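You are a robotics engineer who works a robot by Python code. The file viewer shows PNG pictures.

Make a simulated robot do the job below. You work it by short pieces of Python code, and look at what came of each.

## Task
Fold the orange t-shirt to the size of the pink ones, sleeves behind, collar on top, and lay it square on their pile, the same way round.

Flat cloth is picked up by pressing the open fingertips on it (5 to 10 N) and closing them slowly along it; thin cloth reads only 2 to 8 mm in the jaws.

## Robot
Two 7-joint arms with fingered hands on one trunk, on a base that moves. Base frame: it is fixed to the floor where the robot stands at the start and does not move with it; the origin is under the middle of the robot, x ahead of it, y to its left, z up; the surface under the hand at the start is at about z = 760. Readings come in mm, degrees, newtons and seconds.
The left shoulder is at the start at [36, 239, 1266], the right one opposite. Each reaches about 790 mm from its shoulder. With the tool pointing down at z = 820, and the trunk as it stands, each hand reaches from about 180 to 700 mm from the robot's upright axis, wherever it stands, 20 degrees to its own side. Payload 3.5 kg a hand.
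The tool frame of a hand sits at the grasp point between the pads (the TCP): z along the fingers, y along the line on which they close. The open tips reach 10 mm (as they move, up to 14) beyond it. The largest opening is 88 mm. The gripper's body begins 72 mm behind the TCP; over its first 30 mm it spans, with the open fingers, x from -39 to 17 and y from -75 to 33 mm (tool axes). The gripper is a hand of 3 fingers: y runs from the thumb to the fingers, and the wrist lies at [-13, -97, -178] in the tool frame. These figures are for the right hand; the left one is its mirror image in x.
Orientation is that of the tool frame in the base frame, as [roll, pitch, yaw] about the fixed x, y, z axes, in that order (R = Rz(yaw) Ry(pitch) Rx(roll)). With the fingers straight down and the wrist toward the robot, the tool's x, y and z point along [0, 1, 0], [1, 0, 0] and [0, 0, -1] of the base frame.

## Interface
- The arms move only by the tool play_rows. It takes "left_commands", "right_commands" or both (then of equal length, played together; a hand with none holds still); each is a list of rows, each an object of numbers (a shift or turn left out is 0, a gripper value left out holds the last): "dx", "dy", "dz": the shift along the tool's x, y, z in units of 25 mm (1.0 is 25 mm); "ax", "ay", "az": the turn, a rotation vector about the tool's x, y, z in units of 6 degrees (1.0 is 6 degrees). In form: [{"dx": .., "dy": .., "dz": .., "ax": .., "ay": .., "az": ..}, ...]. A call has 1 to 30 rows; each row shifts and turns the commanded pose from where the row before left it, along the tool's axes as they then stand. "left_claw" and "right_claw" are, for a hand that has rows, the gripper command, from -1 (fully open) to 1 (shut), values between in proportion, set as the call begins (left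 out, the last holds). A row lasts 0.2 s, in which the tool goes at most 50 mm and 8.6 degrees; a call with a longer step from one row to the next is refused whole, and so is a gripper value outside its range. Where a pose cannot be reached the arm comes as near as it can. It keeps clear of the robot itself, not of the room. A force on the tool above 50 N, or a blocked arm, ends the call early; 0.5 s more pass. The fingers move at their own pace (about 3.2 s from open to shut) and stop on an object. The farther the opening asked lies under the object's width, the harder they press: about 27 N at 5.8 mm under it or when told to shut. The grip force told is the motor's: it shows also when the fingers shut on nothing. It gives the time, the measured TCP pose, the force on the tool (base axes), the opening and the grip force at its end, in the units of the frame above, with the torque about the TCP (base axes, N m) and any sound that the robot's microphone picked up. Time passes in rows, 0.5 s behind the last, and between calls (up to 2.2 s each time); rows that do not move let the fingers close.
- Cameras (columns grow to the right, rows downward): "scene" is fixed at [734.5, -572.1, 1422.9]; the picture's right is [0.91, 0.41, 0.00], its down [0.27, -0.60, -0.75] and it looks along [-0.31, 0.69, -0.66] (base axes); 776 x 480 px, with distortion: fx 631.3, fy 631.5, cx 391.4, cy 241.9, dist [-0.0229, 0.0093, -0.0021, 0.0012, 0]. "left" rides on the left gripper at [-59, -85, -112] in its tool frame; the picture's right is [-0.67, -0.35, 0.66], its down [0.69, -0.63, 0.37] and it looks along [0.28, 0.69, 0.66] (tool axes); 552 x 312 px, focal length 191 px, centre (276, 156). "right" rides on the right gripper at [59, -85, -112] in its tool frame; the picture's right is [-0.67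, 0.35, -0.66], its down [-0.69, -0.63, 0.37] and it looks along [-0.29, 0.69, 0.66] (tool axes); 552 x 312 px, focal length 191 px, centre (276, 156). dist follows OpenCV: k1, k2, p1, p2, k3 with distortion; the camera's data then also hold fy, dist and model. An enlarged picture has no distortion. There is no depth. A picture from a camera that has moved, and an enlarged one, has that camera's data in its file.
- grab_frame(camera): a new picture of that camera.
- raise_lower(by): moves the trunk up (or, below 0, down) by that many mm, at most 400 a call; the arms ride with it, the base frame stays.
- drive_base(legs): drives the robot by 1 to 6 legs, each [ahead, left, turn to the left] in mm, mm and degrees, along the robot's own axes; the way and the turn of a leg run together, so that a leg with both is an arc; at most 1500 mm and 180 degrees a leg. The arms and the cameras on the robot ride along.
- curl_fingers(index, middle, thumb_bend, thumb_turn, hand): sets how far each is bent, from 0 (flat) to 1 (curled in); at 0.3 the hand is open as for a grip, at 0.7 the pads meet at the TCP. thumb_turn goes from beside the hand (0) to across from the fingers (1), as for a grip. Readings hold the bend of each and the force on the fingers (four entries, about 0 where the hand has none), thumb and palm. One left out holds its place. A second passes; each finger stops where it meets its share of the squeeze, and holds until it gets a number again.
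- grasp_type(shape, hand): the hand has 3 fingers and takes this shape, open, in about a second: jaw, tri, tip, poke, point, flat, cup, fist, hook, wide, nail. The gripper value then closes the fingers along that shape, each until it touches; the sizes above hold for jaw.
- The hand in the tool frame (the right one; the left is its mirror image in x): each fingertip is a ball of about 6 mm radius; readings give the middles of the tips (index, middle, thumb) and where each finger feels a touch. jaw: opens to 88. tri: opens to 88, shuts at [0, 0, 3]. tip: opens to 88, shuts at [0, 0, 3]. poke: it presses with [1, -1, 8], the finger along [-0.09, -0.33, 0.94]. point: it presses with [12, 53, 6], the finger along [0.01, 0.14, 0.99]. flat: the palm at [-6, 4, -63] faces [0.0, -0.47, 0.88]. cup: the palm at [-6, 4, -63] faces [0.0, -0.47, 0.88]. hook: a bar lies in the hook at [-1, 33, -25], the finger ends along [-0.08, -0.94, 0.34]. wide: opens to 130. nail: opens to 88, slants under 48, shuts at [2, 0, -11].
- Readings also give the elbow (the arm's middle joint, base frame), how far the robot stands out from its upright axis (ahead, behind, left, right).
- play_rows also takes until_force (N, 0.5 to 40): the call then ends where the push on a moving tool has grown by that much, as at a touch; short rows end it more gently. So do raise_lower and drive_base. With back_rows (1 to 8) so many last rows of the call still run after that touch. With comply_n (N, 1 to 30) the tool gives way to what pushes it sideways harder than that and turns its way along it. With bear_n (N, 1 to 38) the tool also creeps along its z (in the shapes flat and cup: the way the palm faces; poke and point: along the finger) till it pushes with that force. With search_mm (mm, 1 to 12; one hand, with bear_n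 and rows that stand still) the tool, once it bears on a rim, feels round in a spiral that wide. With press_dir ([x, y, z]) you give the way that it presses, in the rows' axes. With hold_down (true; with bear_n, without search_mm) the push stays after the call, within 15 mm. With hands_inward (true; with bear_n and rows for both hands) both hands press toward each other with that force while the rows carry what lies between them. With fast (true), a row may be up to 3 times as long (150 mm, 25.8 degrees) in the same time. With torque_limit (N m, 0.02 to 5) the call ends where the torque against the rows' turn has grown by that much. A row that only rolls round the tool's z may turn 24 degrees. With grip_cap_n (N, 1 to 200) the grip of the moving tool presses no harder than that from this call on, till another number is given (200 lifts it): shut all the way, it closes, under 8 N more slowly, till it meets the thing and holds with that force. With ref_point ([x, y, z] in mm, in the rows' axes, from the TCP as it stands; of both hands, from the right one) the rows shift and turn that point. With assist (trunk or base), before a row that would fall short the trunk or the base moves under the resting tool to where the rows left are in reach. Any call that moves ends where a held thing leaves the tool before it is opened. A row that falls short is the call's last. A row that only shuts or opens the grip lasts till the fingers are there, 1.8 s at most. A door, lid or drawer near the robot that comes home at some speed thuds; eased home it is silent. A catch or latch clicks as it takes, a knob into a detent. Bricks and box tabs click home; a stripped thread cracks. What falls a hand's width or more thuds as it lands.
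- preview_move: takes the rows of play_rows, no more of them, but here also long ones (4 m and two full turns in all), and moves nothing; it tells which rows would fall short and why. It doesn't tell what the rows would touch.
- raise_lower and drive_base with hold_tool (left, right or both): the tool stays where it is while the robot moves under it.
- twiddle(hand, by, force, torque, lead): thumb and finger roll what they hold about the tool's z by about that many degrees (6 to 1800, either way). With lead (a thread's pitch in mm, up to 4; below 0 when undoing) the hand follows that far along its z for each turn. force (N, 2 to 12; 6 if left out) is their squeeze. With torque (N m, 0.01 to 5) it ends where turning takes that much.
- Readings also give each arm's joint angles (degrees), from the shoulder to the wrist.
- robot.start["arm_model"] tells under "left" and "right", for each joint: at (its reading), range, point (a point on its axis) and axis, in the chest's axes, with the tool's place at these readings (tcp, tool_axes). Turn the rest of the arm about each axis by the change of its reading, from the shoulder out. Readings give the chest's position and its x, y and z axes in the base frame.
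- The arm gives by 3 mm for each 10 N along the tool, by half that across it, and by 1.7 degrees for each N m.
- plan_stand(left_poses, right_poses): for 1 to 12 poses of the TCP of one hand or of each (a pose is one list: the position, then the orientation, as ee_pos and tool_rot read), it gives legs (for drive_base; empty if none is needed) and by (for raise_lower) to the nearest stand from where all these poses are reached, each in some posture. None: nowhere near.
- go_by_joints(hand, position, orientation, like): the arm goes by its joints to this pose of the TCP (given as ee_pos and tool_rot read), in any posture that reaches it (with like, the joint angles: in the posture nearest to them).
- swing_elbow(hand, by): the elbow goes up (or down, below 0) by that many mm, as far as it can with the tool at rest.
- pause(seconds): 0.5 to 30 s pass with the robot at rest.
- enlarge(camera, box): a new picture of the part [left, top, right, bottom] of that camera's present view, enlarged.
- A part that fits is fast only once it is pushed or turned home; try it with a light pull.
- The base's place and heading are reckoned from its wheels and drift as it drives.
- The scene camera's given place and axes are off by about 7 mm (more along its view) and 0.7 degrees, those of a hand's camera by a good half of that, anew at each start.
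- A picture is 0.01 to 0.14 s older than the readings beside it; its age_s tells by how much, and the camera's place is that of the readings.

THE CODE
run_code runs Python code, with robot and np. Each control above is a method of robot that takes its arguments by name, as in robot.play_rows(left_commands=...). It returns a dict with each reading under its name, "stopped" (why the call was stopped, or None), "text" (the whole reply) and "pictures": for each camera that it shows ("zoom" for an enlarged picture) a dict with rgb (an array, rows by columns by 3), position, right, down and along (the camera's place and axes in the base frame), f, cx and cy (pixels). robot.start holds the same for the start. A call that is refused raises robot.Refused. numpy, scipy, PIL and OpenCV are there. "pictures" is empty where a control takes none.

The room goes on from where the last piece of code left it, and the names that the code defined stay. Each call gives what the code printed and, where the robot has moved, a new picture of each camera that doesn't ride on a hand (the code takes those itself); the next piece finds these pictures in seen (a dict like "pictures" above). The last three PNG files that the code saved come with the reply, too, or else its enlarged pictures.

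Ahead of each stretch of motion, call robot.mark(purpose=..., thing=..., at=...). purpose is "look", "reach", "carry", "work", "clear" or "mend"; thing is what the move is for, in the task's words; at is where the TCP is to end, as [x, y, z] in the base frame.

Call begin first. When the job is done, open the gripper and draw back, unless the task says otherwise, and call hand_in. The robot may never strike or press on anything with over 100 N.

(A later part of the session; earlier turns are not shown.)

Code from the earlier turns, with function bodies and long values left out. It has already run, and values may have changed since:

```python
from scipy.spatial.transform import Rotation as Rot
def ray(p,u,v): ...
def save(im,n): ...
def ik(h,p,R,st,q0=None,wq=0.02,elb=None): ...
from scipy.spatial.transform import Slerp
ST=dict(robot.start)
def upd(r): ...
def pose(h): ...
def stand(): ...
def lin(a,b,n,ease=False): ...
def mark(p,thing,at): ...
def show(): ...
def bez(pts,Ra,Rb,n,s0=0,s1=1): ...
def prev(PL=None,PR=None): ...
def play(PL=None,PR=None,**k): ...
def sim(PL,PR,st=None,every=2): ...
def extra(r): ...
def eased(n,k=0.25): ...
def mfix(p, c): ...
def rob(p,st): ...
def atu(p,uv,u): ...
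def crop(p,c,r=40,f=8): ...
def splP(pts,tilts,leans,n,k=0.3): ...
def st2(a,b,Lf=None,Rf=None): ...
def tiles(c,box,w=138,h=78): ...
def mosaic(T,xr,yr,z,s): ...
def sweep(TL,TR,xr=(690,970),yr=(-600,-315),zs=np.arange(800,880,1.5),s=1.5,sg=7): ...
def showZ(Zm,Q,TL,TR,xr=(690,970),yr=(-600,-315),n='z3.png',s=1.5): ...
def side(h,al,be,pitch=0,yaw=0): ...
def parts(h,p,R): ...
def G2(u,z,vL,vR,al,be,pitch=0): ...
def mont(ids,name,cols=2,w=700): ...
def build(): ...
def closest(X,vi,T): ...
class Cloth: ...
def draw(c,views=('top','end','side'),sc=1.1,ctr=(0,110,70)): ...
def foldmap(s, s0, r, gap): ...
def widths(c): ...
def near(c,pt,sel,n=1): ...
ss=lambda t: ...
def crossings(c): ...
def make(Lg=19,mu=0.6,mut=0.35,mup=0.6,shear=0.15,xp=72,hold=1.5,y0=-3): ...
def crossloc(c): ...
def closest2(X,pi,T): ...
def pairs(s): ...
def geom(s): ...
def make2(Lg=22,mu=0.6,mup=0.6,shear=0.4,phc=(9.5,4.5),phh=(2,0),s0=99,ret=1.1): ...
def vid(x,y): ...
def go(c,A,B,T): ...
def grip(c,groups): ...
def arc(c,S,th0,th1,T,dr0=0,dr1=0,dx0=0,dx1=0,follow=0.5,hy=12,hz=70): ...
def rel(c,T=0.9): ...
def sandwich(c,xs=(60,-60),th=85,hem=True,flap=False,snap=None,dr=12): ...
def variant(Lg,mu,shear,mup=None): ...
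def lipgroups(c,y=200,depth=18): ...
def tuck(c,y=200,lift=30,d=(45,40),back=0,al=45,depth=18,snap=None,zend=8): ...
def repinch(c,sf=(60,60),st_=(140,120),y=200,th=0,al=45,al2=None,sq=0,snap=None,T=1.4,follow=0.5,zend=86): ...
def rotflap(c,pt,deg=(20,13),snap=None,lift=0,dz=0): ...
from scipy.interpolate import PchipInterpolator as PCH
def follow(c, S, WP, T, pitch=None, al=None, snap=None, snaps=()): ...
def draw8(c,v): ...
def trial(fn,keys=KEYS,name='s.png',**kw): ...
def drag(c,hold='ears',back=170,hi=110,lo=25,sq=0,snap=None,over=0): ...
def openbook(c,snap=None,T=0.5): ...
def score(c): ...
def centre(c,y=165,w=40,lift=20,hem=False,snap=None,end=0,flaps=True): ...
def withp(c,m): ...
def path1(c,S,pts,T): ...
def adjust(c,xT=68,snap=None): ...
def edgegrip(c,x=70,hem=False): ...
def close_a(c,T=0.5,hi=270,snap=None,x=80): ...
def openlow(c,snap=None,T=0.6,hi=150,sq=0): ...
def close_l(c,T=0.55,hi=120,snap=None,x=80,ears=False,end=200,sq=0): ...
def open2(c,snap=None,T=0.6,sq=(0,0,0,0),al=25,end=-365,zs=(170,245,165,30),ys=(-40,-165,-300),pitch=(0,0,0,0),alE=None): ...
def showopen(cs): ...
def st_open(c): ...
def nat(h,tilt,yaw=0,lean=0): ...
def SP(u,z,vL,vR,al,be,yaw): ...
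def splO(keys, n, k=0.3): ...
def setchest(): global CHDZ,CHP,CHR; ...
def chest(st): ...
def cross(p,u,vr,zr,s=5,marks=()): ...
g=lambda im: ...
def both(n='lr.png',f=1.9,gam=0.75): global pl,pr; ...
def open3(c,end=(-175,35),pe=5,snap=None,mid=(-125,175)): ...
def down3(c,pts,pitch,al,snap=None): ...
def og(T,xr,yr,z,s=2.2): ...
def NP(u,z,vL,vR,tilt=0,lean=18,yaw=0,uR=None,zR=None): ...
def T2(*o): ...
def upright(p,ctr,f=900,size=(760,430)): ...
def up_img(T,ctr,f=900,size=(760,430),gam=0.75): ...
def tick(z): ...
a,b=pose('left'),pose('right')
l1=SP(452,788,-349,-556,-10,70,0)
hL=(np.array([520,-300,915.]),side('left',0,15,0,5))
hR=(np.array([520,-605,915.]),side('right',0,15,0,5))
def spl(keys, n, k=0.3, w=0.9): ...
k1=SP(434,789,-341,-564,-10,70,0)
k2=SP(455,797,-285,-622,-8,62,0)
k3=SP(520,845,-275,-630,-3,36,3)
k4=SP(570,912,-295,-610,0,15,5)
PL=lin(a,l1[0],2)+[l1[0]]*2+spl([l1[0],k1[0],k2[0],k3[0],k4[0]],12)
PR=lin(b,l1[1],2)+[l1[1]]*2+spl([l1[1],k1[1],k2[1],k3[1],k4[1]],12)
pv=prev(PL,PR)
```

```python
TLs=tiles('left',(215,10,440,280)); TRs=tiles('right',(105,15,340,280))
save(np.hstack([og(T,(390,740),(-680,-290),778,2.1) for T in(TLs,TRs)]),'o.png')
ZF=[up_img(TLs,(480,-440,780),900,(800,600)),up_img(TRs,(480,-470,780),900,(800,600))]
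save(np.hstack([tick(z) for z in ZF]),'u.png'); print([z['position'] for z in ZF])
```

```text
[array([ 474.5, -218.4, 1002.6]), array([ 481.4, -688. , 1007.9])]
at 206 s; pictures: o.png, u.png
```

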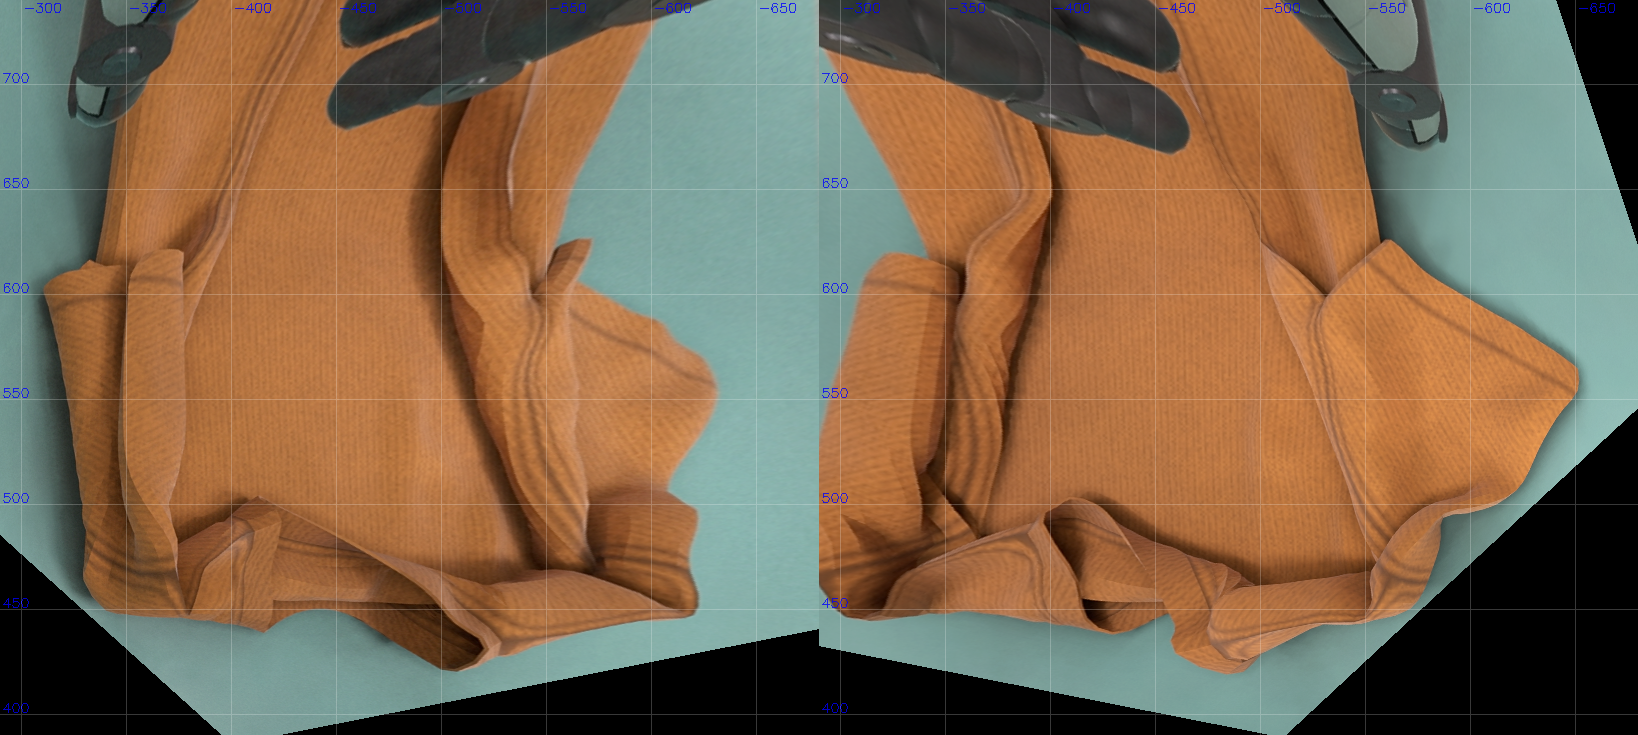

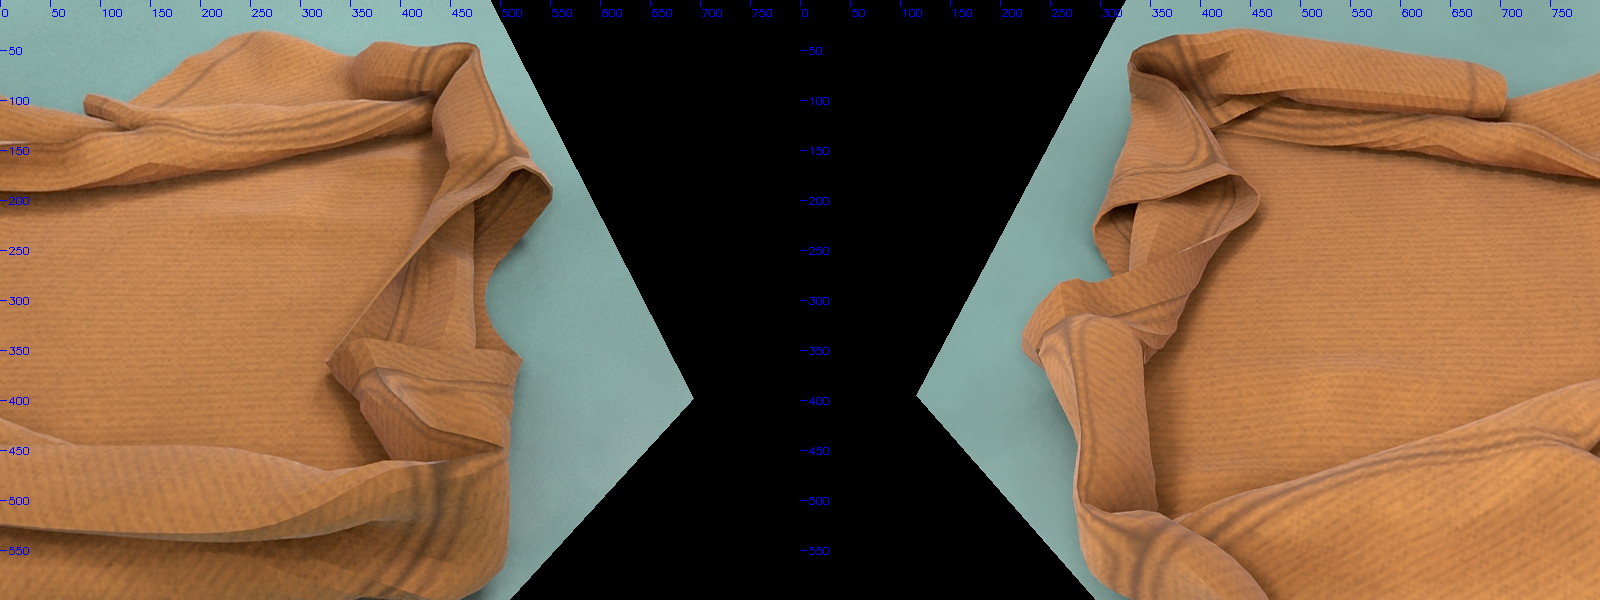

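```python
KS=[SP(545,830,-385,-512,6,12,8),SP(520,781,-403,-494,8,12,8),SP(465,781,-398,-499,8,16,8),SP(438,783,-393,-504,8,20,8),SP(412,778.5,-388,-509,8,24,8),SP(388,778.5,-384,-513,8,26,8)]
PL=spl([pose('left'),KS[0][0],KS[1][0]],8); PR=spl([pose('right'),KS[0][1],KS[1][1]],8)
QL=spl([k[0] for k in KS[1:]],10,0.2); QR=spl([k[1] for k in KS[1:]],10,0.2)
pv=prev(PL+QL,PR+QR); print(sim(PL+QL,PR+QR,every=3))
```

```text
{'left_commands': (np.float64(25.7), np.float64(2.0)), 'right_commands': (np.float64(26.4), np.float64(2.0))}
every row is in reach
L [ 75  60 -72 112  91 -46  -6] 0.0 elb [ 391    4 1091] | R [ 69  68 -67 113  99 -46 -18] 0.0 elb [ 359 -884 1092] gap 126
L [ 67  51 -72 111  74 -43   2] 0.0 elb [ 392  -18 1033] | R [ 62  59 -68 113  82 -41  -9] 0.0 elb [ 364 -865 1039] gap 49
L [ 58  48 -70 113  61 -43   7] 0.0 elb [372 -19 992] | R [ 53  56 -66 116  68 -40  -4] 0.0 elb [ 344 -865 1001] gap 30
L [ 50  49 -67 123  50 -50  16] 0.0 elb [344  -6 967] | R [ 44  57 -62 126  55 -45   5] 0.0 elb [ 312 -879  980] gap 37
L [ 40  49 -66 133  36 -58  21] 0.0 elb [306   3 938] | R [ 32  57 -58 135  40 -51  10] 0.0 elb [ 267 -890  956] gap 50
L [ 32  48 -67 139  25 -63  22] 0.0 elb [269   9 918] | R [ 22  57 -57 141  28 -53  11] 0.0 elb [ 224 -897  940] gap 62
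[  0.   30.1 110.8]
at 206 s; pictures: scene
```

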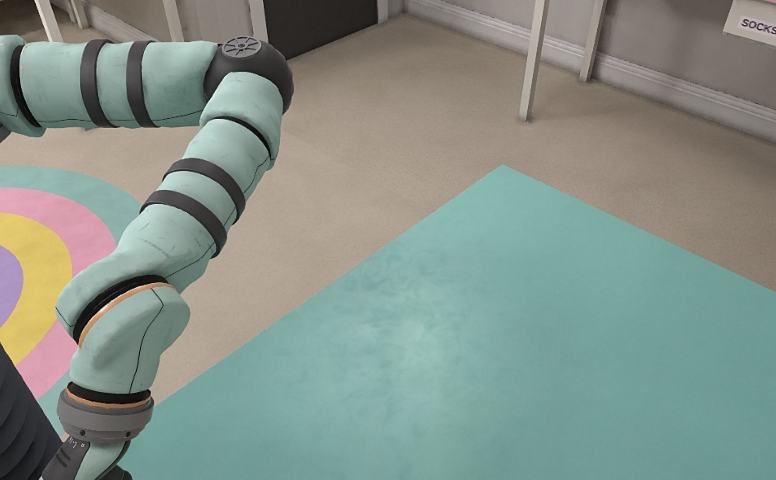

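```python
KS=[SP(545,830,-385,-512,6,12,8),SP(520,780,-403,-494,8,12,8),SP(465,780,-398,-499,8,12,8),SP(438,782,-393,-504,8,12,8),SP(412,778,-388,-509,8,12,8),SP(390,778,-384,-513,8,10,8)]
PL=spl([pose('left'),KS[0][0],KS[1][0]],8); PR=spl([pose('right'),KS[0][1],KS[1][1]],8)
QL=spl([k[0] for k in KS[1:]],10,0.2); QR=spl([k[1] for k in KS[1:]],10,0.2)
pv=prev(PL+QL,PR+QR); assert 'every row' in pv['text']
mark('mend','orange t-shirt',KS[-1][0][0]); play(PL+QL,PR+QR,left_claw=0.85,right_claw=0.85); show(); both()
```

```text
{'left_commands': (np.float64(25.8), np.float64(1.5)), 'right_commands': (np.float64(26.5), np.float64(1.5))}
every row is in reach
left joints allow a turn about the tool's z of: [310.0, -100.0]
right joints allow a turn about the tool's z of: [110.0, -300.0]
stops so far: 1
t 210.3 stopped None stand [  74.9 -423.2    0.  -139.5]
left [ 390.3 -384.9  777.7] z [ 20. -12. -97.] y [ 14. -98.  14.] F [-0.8, -0.4, -0.3] w 6.2 g 0.1 q [ 45.  54. -71. 134.  45. -52.  23.] elb [317.6  16.4 967. ]
right [ 390.1 -512.6  777.3] z [ 20.  12. -97.] y [14. 98. 14.] F [0.4, -2.8, 2.0] w 5.9 g 0.0 q [ 39.  64. -66. 136.  50. -45.  12.] elb [ 281.2 -903.9  990. ]
at 210 s; pictures: scene, lr.png
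```

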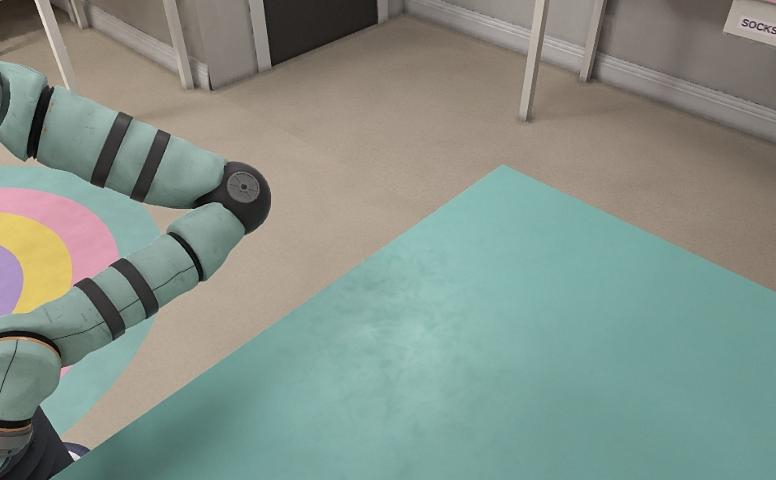

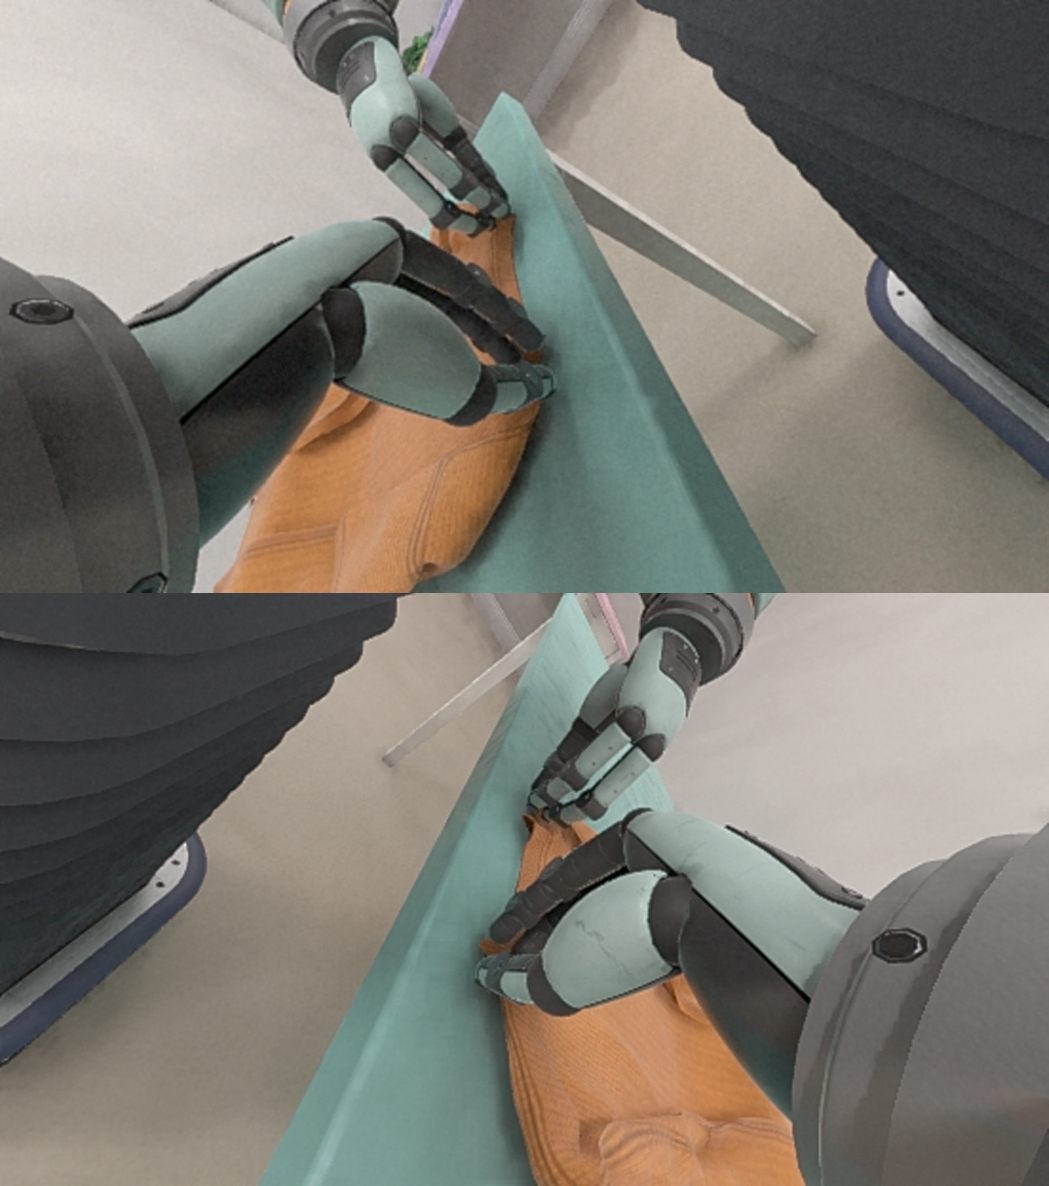

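```python
K1=SP(400,803,-380,-517,8,4,8);K2=SP(500,875,-360,-540,8,8,10);K3=SP(700,905,-355,-545,10,25,15);K4=SP(820,895,-358,-542,12,38,15)
PL=spl([pose('left'),K1[0],K2[0],K3[0],K4[0]],16,0.5); PR=spl([pose('right'),K1[1],K2[1],K3[1],K4[1]],16,0.5)
pv=prev(PL,PR); print(sim(PL,PR,every=3))
if 'every row' in pv['text']:
    mark('mend','orange t-shirt',K4[0][0]); play(PL,PR,left_claw=0,right_claw=0); show(); both()
```

```text
{'left_commands': (np.float64(38.2), np.float64(3.4)), 'right_commands': (np.float64(38.3), np.float64(3.4))}
every row is in reach
L [ 56  60 -69 134  65 -49  19] 0.0 elb [ 348   26 1022] | R [ 51  70 -65 135  73 -42   6] 0.0 elb [ 309 -910 1044] gap 90
L [ 66  62 -65 123  83 -47   6] 0.0 elb [ 369   23 1066] | R [ 60  71 -60 124  93 -45  -7] 0.0 elb [ 331 -904 1076] gap 120
L [ 72  56 -63 105  84 -46  -4] 0.0 elb [ 394   -5 1070] | R [ 66  63 -58 107  93 -45 -15] 0.0 elb [ 365 -874 1071] gap 123
L [ 75  47 -62  84  84 -40 -19] 0.0 elb [ 421  -50 1062] | R [ 70  52 -57  85  92 -41 -29] 0.0 elb [ 401 -828 1057] gap 119
L [ 77  36 -60  61  87 -33 -40] 0.0 elb [ 439 -104 1048] | R [ 72  41 -54  64  94 -36 -49] 0.0 elb [ 425 -774 1040] gap 111
[ 0.  90.1 61.5]
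left joints allow a turn about the tool's z of: [30.0, 0.0]
right joints allow a turn about the tool's z of: [10.0, -40.0]
stops so far: 1
t 214.6 stopped None stand [  74.9 -423.2    0.  -141. ]
left [ 820.9 -357.5  894.1] z [ 63.  -0. -77.] y [ 25. -94.  21.] F [-1.6, 1.0, 0.7] w 42.9 g 0.1 q [ 78.  34. -61.  57.  91. -30. -46.] elb [ 442.5 -115.6 1050. ]
right [ 820.4 -542.4  895.7] z [ 64.   0. -77.] y [25. 95. 21.] F [-0.1, -1.6, 0.1] w 43.7 g 0.0 q [ 75.  39. -57.  59.  98. -33. -55.] elb [ 430.7 -765.4 1045. ]
at 215 s; pictures: scene, lr.png
```

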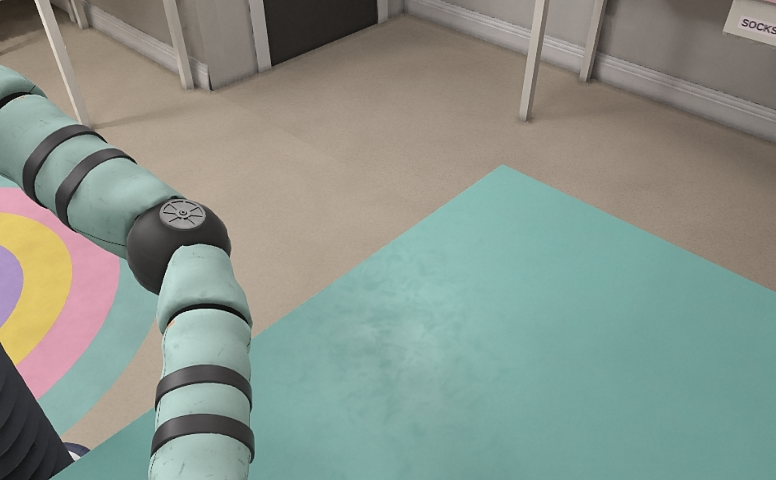

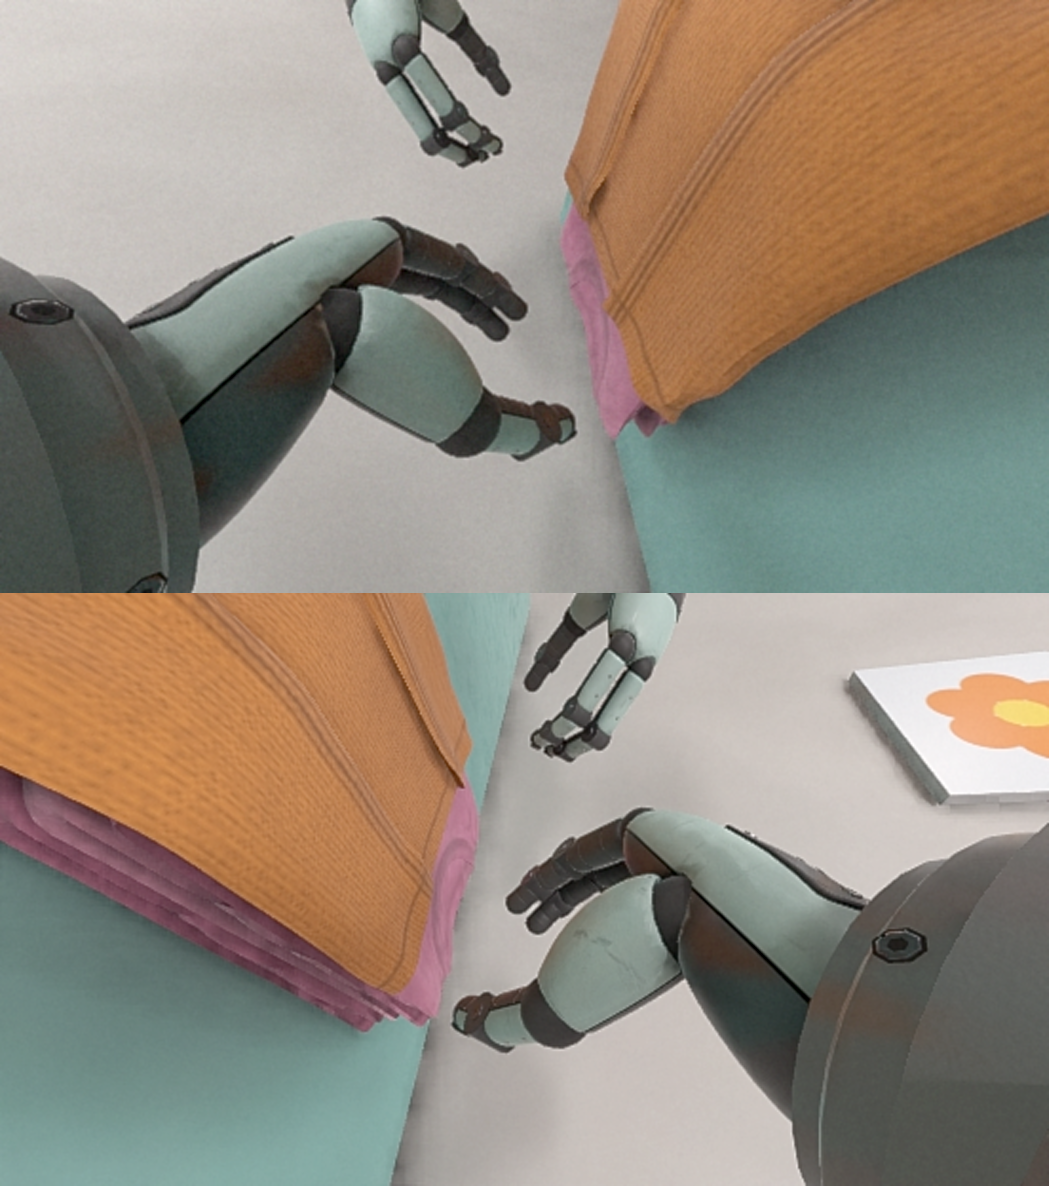

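```python
TL2=tiles('left',(285,0,552,245)); TR2=tiles('right',(0,0,262,240))
xr,yr=(730,960),(-580,-310); Zm,Q=sweep(TL2,TR2,xr,yr,np.arange(805,860,1.0),s=2,sg=4)
good=Q>0.25
vs=list(range(-330,-570,-12)); print('   ',*['%4d'%v for v in vs])
for u in range(930,735,-15): print(u,*[('%4d'%Zm[int((xr[1]-u)*2),int((yr[1]-v)*2)] if good[int((xr[1]-u)*2),int((yr[1]-v)*2)] else '   .') for v in vs])
save(np.vstack([np.hstack([og(T,xr,yr,z,2.4) for T in(TL2,TR2)]) for z in(822,832)]),'z.png')
ZF=[up_img(TL2,(850,-430,825),600,(800,400)),up_img(TR2,(850,-470,825),600,(800,400))]
save(np.vstack([tick(z) for z in ZF]),'u.png'); print([z['position'] for z in ZF])
```

```text
-330 -342 -354 -366 -378 -390 -402 -414 -426 -438 -450 -462 -474 -486 -498 -510 -522 -534 -546 -558
930  813    .  819  821  821  817  810  810  811  810  816  811  813  807  815  810  822    .    .    .
915  814    .    .  822  821  818  816  809  811  837  819    .    .  816  816  812  822  831    .    .
900    .    .    .  823    .  823  818  818    .  819  823  816  817  817  832    .  828  822  810    .
885    .  811  824  824  805  807  833  819    .  818  815    .  844  833  833  830    .  831  808    .
870    .    .    .    .  809  809  816  842  849  823  823    .  839  809  806  805    .  817  806  828
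855    .  854  821    .  807  807  807  806  830  824  824    .  807  807  837  840  839  814  807  817
840  806  829  828  828  806  809  809  806  830  830  816  832  807  813  810  836  836  828  807  814
825  806  830  826  838  808  808  806  806  826  826  827  828  807  813  813  805  820  814  807  824
810  840  847  825  815    .  811  848  850  828  828  821  828  828  836  833  845  833  814  807  805
795    .  816  824  855  839  811  828  806  828  828  828  828  806  827  805  845  834  814  807  822
780  848  807  827  828  807  805  811  806  828  828  828  828  828  808  833  845  833  823  806  806
765    .  827  813  827  805  805  834  814  828  828  828  828  828  814  846  835  834  813  806  806
750    .    .    .    .    .  808  834  808  828  820  809  815  825  830  813  835  823    .    .    .
[array([ 684.4, -298.4,  924.3]), array([ 688.2, -605.8,  933. ])]
at 215 s; pictures: z.png, u.png
```

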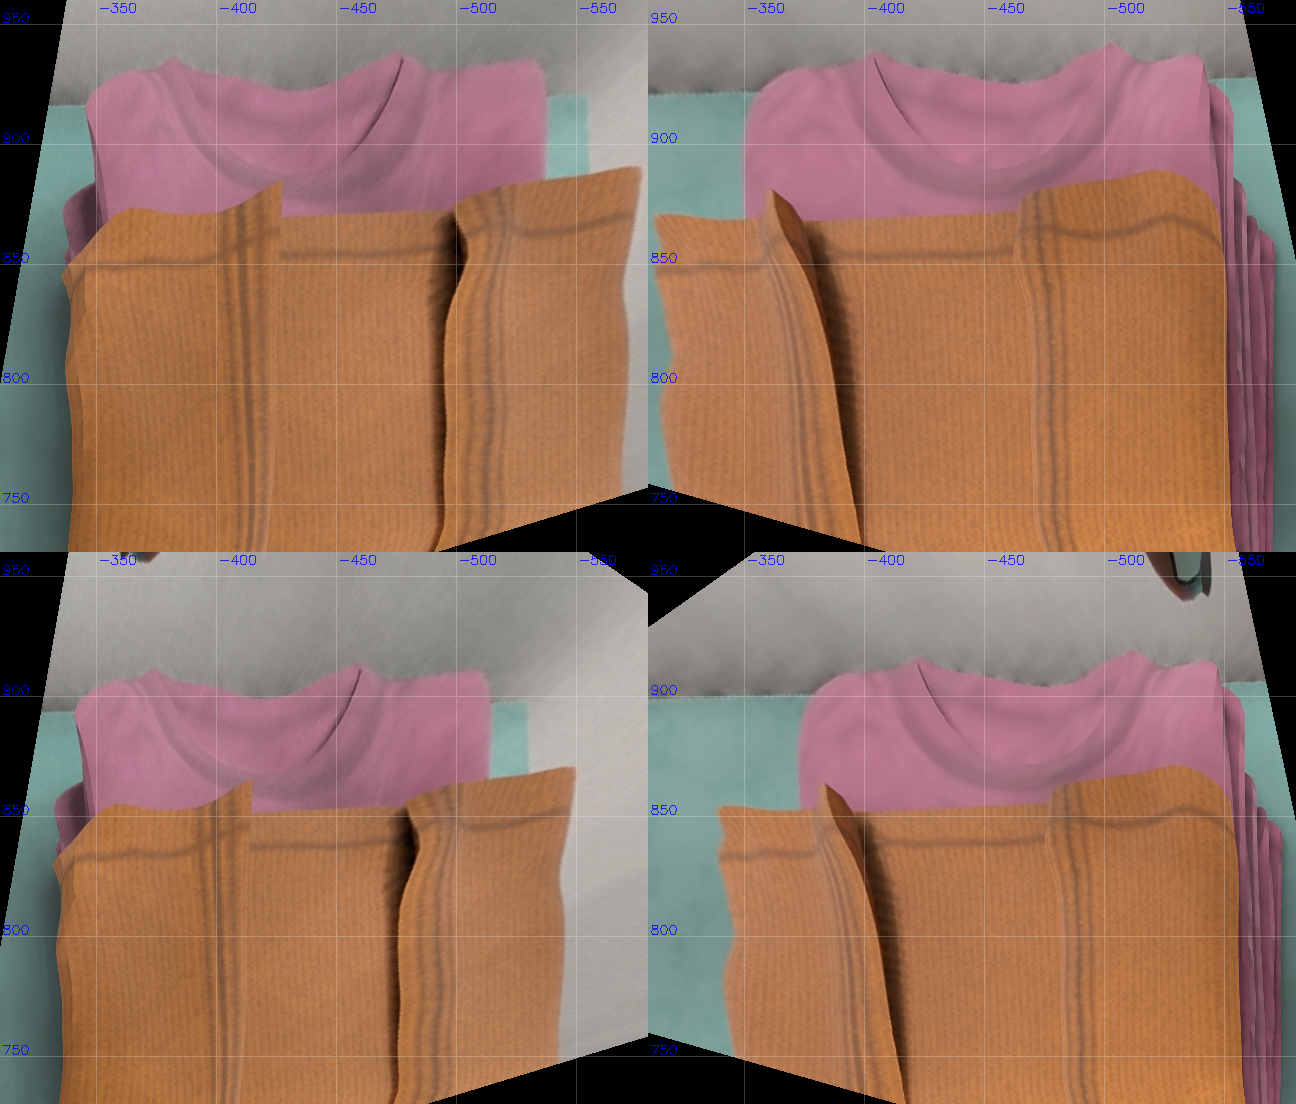

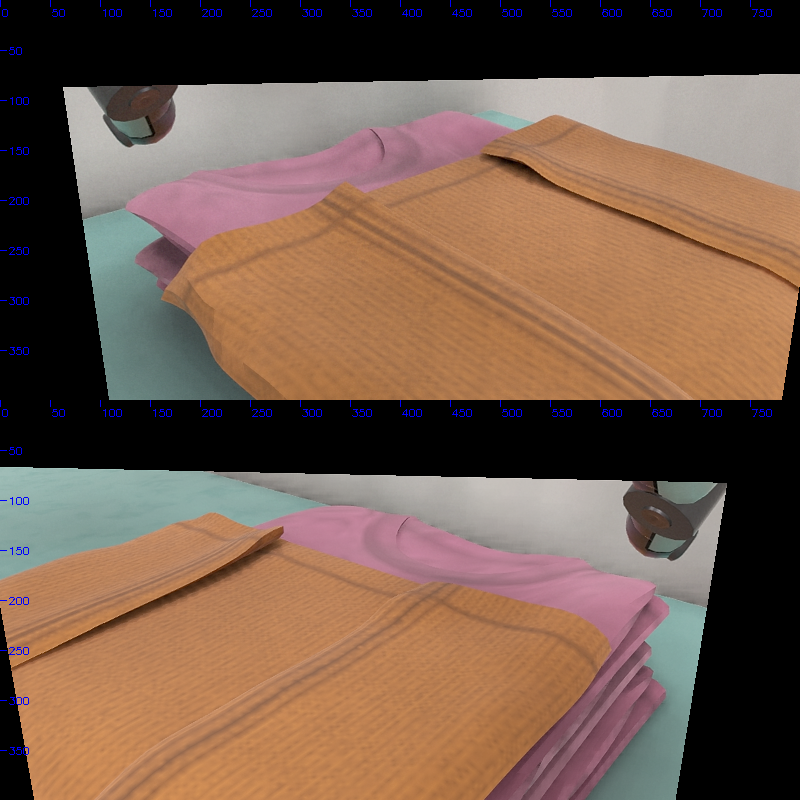

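```python
print('L corner',T2((0,345,184),(1,283,128))); print('R corner',T2((0,483,152),(1,437,183)))
print('pink ears',T2((0,372,129),(1,566,159)),T2((0,188,170),(1,407,116)))
# inner edges by height search
for nm,pts in(('L edge (right cam)',[(1,250,152),(1,200,178),(1,130,213)]),('R edge (left cam)',[(0,505,158),(0,530,168),(0,580,198),(0,680,238)])):
    for i,x,y in pts:
        d=ray(ZF[i],x,y);o=ZF[i]['position']; print(nm,[ (o+d*(z-o[2])/d[2]).round().tolist() for z in(830,835,840)])
for nm,pts in(('L edge (left cam)',[(0,390,208),(0,470,262),(0,570,330)]),('R edge (right cam)',[(1,400,198),(1,330,238),(1,230,303)])):
    for i,x,y in pts:
        d=ray(ZF[i],x,y);o=ZF[i]['position']; print(nm,[ (o+d*(z-o[2])/d[2]).round().tolist() for z in(830,835,840)])
```

```text
L corner (array([ 848. , -403.6,  839.8]), [0.1, 0.1])
R corner (array([ 857.3, -482. ,  832. ]), [1.4, 1.4])
pink ears (array([ 953.5, -491.5,  814.4]), [0.2, 0.2]) (array([ 957.9, -385.3,  813.3]), [1.0, 1.0])
L edge (right cam) [[836.0, -395.0, 830.0], [828.0, -405.0, 835.0], [821.0, -415.0, 840.0]]
L edge (right cam) [[805.0, -401.0, 830.0], [800.0, -411.0, 835.0], [794.0, -421.0, 840.0]]
L edge (right cam) [[772.0, -408.0, 830.0], [768.0, -418.0, 835.0], [764.0, -427.0, 840.0]]
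R edge (left cam) [[847.0, -486.0, 830.0], [838.0, -476.0, 835.0], [830.0, -466.0, 840.0]]
R edge (left cam) [[833.0, -485.0, 830.0], [825.0, -475.0, 835.0], [817.0, -466.0, 840.0]]
R edge (left cam) [[801.0, -477.0, 830.0], [795.0, -467.0, 835.0], [789.0, -458.0, 840.0]]
R edge (left cam) [[762.0, -477.0, 830.0], [758.0, -467.0, 835.0], [754.0, -458.0, 840.0]]
L edge (left cam) [[839.0, -416.0, 830.0], [830.0, -410.0, 835.0], [822.0, -404.0, 840.0]]
L edge (left cam) [[794.0, -412.0, 830.0], [788.0, -406.0, 835.0], [782.0, -400.0, 840.0]]
L edge (left cam) [[754.0, -409.0, 830.0], [751.0, -403.0, 835.0], [747.0, -397.0, 840.0]]
R edge (right cam) [[844.0, -475.0, 830.0], [836.0, -482.0, 835.0], [829.0, -488.0, 840.0]]
R edge (right cam) [[806.0, -476.0, 830.0], [800.0, -483.0, 835.0], [795.0, -489.0, 840.0]]
R edge (right cam) [[763.0, -481.0, 830.0], [759.0, -487.0, 835.0], [756.0, -493.0, 840.0]]
at 215 s; pictures: none, as the robot has not moved
```

```python
mark('mend','orange t-shirt',[831,-401,850])
extra(upd(robot.drive_base(legs=[[50,0,0]]))); setchest()
RL,RR=side('left',3,30,0,25),side('right',3,30,0,25)
hL=(np.array([829,-401,852.]),RL);hR=(np.array([837,-485,852.]),RR)
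PL=lin(pose('left'),hL,5,True);PR=lin(pose('right'),hR,5,True)
eL=(np.array([822,-388,833.]),RL);eR=(np.array([830,-498,833.]),RR)
fL=(np.array([897,-413,846.]),side('left',14,45,0,25));fR=(np.array([900,-473,846.]),side('right',14,45,0,25))
pv=prev(PL+lin(hL,eL,2)+lin(eL,fL,5),PR+lin(hR,eR,2)+lin(eR,fR,5)); print(sim(PL+lin(hL,eL,2)+lin(eL,fL,5),PR+lin(hR,eR,2)+lin(eR,fR,5)))
if 'every row' in pv['text']:
    play(PL,PR,left_claw=0.3,right_claw=0.3); show(); both()
```

```text
stops so far: 1
{'left_commands': (np.float64(18.2), np.float64(3.7)), 'right_commands': (np.float64(19.6), np.float64(3.7))}
every row is in reach
L [ 79  32 -64  59  79 -34 -28] 0.0 elb [ 498 -126 1048] | R [ 76  37 -61  61  85 -34 -37] 0.0 elb [ 489 -752 1046] gap 64
L [ 80  29 -66  60  70 -41 -11] 0.0 elb [ 500 -143 1045] | R [ 78  33 -64  61  75 -40 -18] 0.0 elb [ 495 -730 1044] gap 6
L [ 79  28 -66  61  67 -43  -6] 0.0 elb [ 498 -143 1038] | R [ 77  33 -65  62  72 -42 -13] 0.0 elb [ 494 -728 1038] gap 1
L [ 77  27 -66  59  61 -38  -6] 0.0 elb [ 496 -146 1030] | R [ 76  32 -65  60  66 -37 -13] 0.0 elb [ 491 -725 1030] gap 5
L [ 78  22 -65  50  51 -29  -7] 0.0 elb [ 496 -171 1024] | R [ 75  27 -63  53  56 -28 -14] 0.0 elb [ 493 -703 1022] gap -13
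L [ 79  15 -64  36  42 -16  -9] 0.0 elb [ 495 -210 1022] | R [ 76  21 -61  42  47 -17 -16] 0.0 elb [ 494 -672 1017] gap -32
[  0.  -32.1  36.1]
left joints allow a turn about the tool's z of: [40.0, -100.0]
right joints allow a turn about the tool's z of: [100.0, -40.0]
stops so far: 1
t 217.6 stopped None stand [ 123.1 -423.8    0.1 -141. ]
left [ 828.1 -399.3  852.8] z [ 48.  17. -86.] y [ 42. -90.   5.] F [0.1, 5.0, -0.2] w 29.6 g 0.0 q [ 81.  29. -69.  62.  68. -43.  -4.] elb [ 498.4 -144.7 1052. ]
right [ 836.1 -485.9  852.7] z [ 47. -17. -86.] y [43. 90.  6.] F [-1.2, -4.7, 2.4] w 29.6 g 0.1 q [ 80.  33. -68.  62.  73. -41. -10.] elb [ 494.2 -726.1 1053. ]
at 218 s; pictures: scene, lr.png
```

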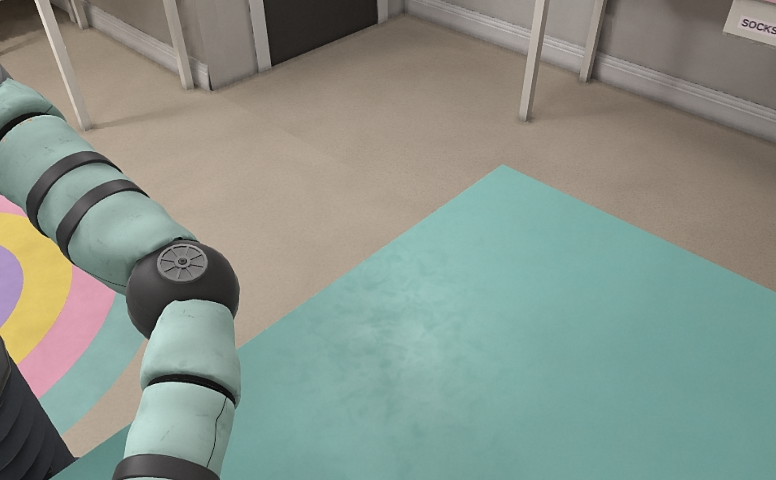

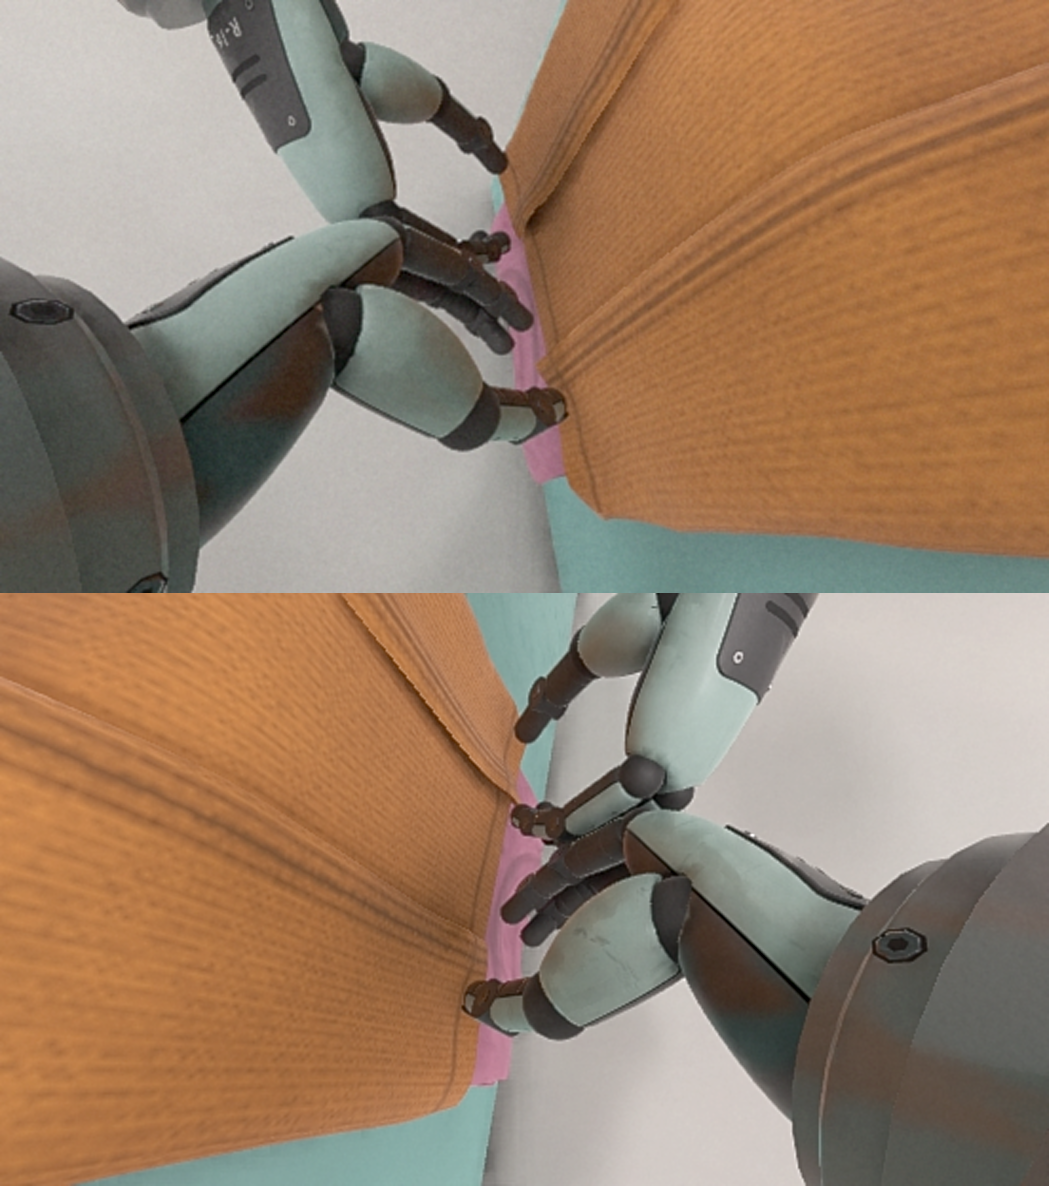

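```python
def knuck(h,p,R,w=30):
    sx=1 if h=='right' else -1
    return min([(-1 if h=='right' else 1)*(p+R@[x*sx,y,z])[1] for x in(-22,17) for y,z in((33+w/8,-72),(33,-105),(22+w/2,-35),(14+w/2,-5))])
def gap2(L,Rr,w=30): return knuck('left',*L,w)+knuck('right',*Rr,w)
print('now',gap2(pose('left'),pose('right')))
RL,RR=side('left',3,30,0,-12),side('right',3,30,0,-12)
hL=(np.array([829,-398,850.]),RL);hR=(np.array([837,-488,850.]),RR); print('hover',gap2(hL,hR))
fL=(np.array([897,-413,846.]),side('left',26,45,0,0));fR=(np.array([900,-473,846.]),side('right',26,45,0,0)); print('end',gap2(fL,fR,0))
PL=lin(pose('left'),hL,5);PR=lin(pose('right'),hR,5); print([round(gap2(a,b)) for a,b in zip(PL,PR)])
pv=prev(PL+lin(hL,fL,6),PR+lin(hR,fR,6)); print(sim(PL+lin(hL,fL,6),PR+lin(hR,fR,6)))
play(PL,PR); show(); both()
```

```text
now -22.450686743010294
hover 21.300283576086144
end 27.394361649917414
[-8, 3, 14, 20, 21]
{'left_commands': (np.float64(11.6), np.float64(7.4)), 'right_commands': (np.float64(10.8), np.float64(7.5))}
left hand would fall short: row 8, 9, 10, 11 (row 8: the arm is stretched; short by 6.0 mm and 2.0 degrees; the last pose is in reach with the trunk moved by -100.0 mm; with assist the robot looks for a place from which the rows are in reach)
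right hand would fall short: row 8, 9, 10, 11 (row 8: the arm is stretched; short by 12.0 mm and 5.0 degrees; the last pose is in reach with the trunk moved by -100.0 mm; with assist the robot looks for a place from which the rows are in reach)
L [ 77  27 -59  55  90 -45 -42] 0.0 elb [ 497 -147 1033] | R [ 76  30 -56  55  95 -46 -49] 0.0 elb [ 493 -720 1032] gap 7
L [ 77  22 -47  41 108 -58 -72] 0.0 elb [ 497 -171 1028] | R [ 76  25 -45  40 112 -61 -77] 0.0 elb [ 497 -693 1030] gap 25
L [ 80  16 -39  26 116 -63 -91] 0.0 elb [ 500 -201 1036] | R [ 80  19 -38  23 120 -67 -95] 0.0 elb [ 503 -659 1042] gap 34
L [  82   11  -32   11  124  -57 -108] 1.0 elb [ 501 -229 1046] | R [  81   15  -32   11  127  -61 -109] 1.6 elb [ 503 -638 1046] gap 32
L [  80   10  -30   11  133  -48 -120] 8.2 elb [ 496 -229 1032] | R [  79   13  -27   11  133  -53 -120] 7.4 elb [ 499 -637 1032] gap 25
[ 8.2  7.  10.9]
left joints allow a turn about the tool's z of: [0.0, -40.0]
right joints allow a turn about the tool's z of: [40.0, 0.0]
stops so far: 1
t 219.1 stopped None stand [ 123.1 -423.8    0.1 -141.1]
left [ 829.9 -399.7  848.5] z [ 48. -15. -87.] y [-22. -97.   5.] F [-3.0, 3.0, -0.9] w 32.4 g 0.0 q [ 82.  18. -48.  28. 121. -66. -87.] elb [ 500.2 -198.1 1047. ]
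right [ 838.7 -486.8  848.4] z [ 48.  15. -87.] y [-21.  98.   5.] F [2.4, -5.7, 0.0] w 31.2 g 0.0 q [ 82.  20. -46.  23. 124. -70. -91.] elb [ 501.7 -659.8 1052. ]
at 219 s; pictures: scene, lr.png
```

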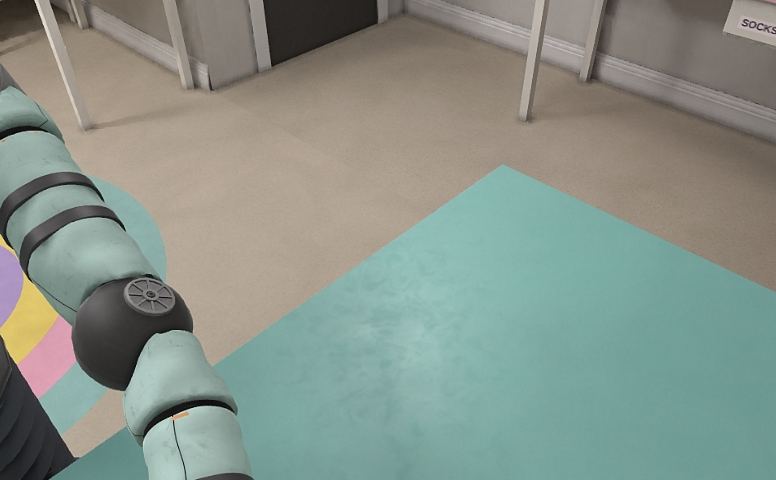

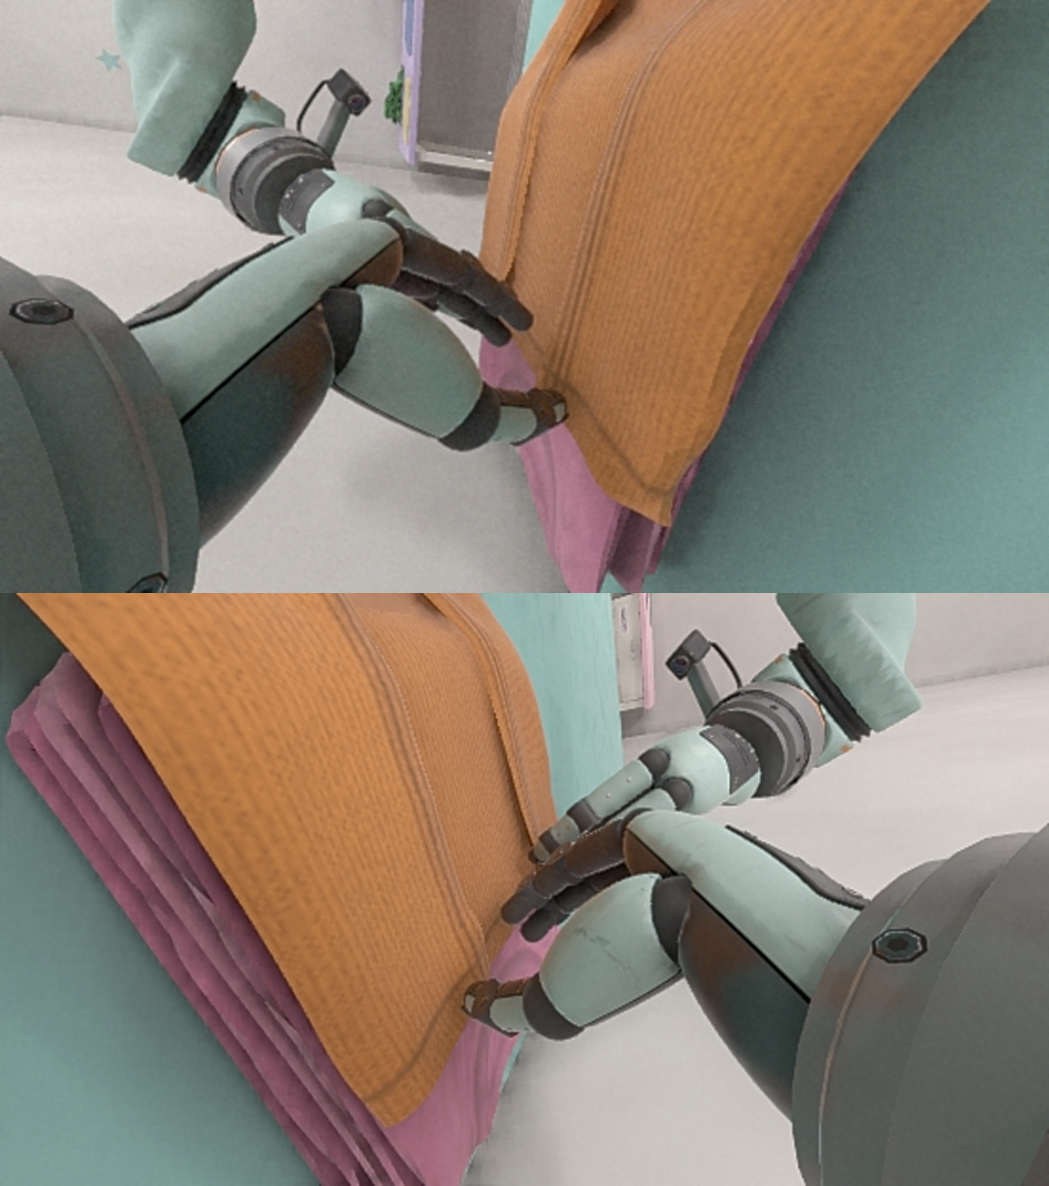

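```python
print(ST['left_finger forces'],ST['right_finger forces'],gap2(pose('left'),pose('right')))
s=stand()
for bu in(123,143):
  st=(bu,s[1],0,s[3])
  for al,be,yaw in((26,50,0),(26,58,0),(32,50,8),(38,45,12),(38,40,18),(45,40,20),(45,35,25)):
    fL=(np.array([897,-411,848.]),side('left',al,be,0,yaw));fR=(np.array([903,-473,848.]),side('right',al,be,0,yaw))
    a=ik('left',*fL,st,ST['left_joint angles']);b=ik('right',*fR,st,ST['right_joint angles'])
    print(bu,al,be,yaw,'gap %.0f'%gap2(fL,fR,0),np.round(a[0]).astype(int),round(a[1],1),np.round(b[0]).astype(int),round(b[1],1),parts('left',*fL)['cam'].round(),parts('right',*fR)['cam'].round())
```

```text
[0.1, 0.0, 0.1, 0.0, 0.0, 0.0] [0.0, 0.0, 0.0, 0.0, 0.1, 0.1] 18.305860091833438
123 26 50 0 gap 28 [  78    9  -30   11  145  -42 -136] 7.8 [  77   12  -23   11  139  -47 -134] 9.0 [ 773. -323.  835.] [ 779. -561.  835.]
123 26 58 0 gap 23 [  75    7  -19   11  144  -40 -151] 2.5 [  75   10  -16   11  141  -44 -148] 3.5 [ 771. -331.  819.] [ 777. -553.  819.]
123 32 50 8 gap 23 [  75    6  -16   13  141  -37 -142] 0.2 [  75   10  -18   11  144  -41 -141] 1.0 [ 762. -343.  826.] [ 768. -541.  826.]
123 38 45 12 gap 24 [  75    6  -15   11  146  -38 -141] 2.1 [  74   10  -17   11  149  -42 -138] 2.9 [ 760. -348.  825.] [ 766. -536.  825.]
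123 38 40 18 gap 23 [  71    7  -16   21  134  -30 -129] 0.0 [  71   10  -16   19  138  -35 -128] 0.0 [ 756. -355.  833.] [ 762. -529.  833.]
123 45 40 20 gap 23 [  73    4   -7   12  149  -37 -144] 0.5 [  73    8   -9   11  151  -40 -141] 1.0 [ 755. -363.  822.] [ 761. -521.  822.]
123 45 35 25 gap 23 [  69    5   -8   21  139  -30 -134] 0.0 [  69    8  -10   20  142  -34 -131] 0.0 [ 752. -367.  829.] [ 758. -517.  829.]
143 26 50 0 gap 28 [  69   12  -25   30  127  -38 -123] 0.0 [  69   15  -24   27  131  -43 -124] 0.0 [ 773. -323.  835.] [ 779. -561.  835.]
143 26 58 0 gap 23 [  63   10  -19   36  123  -32 -132] 0.0 [  63   14  -19   35  127  -37 -133] 0.0 [ 771. -331.  819.] [ 777. -553.  819.]
143 32 50 8 gap 23 [  63   11  -21   39  121  -27 -122] 0.0 [  62   14  -20   38  125  -31 -122] 0.0 [ 762. -343.  826.] [ 768. -541.  826.]
143 38 45 12 gap 24 [  62    9  -17   37  125  -29 -122] 0.0 [  62   13  -17   36  129  -33 -122] 0.0 [ 760. -348.  825.] [ 766. -536.  825.]
143 38 40 18 gap 23 [  62   11  -23   41  119  -22 -111] 0.0 [  61   14  -22   40  124  -26 -112] 0.0 [ 756. -355.  833.] [ 762. -529.  833.]
143 45 40 20 gap 23 [  60    6  -10   38  127  -26 -125] 0.0 [  59   10  -11   38  130  -30 -124] 0.0 [ 755. -363.  822.] [ 761. -521.  822.]
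143 45 35 25 gap 23 [  60    7  -14   41  123  -22 -117] 0.0 [  59   11  -14   40  127  -25 -116] 0.0 [ 752. -367.  829.] [ 758. -517.  829.]
at 219 s; pictures: none, as the robot has not moved
```

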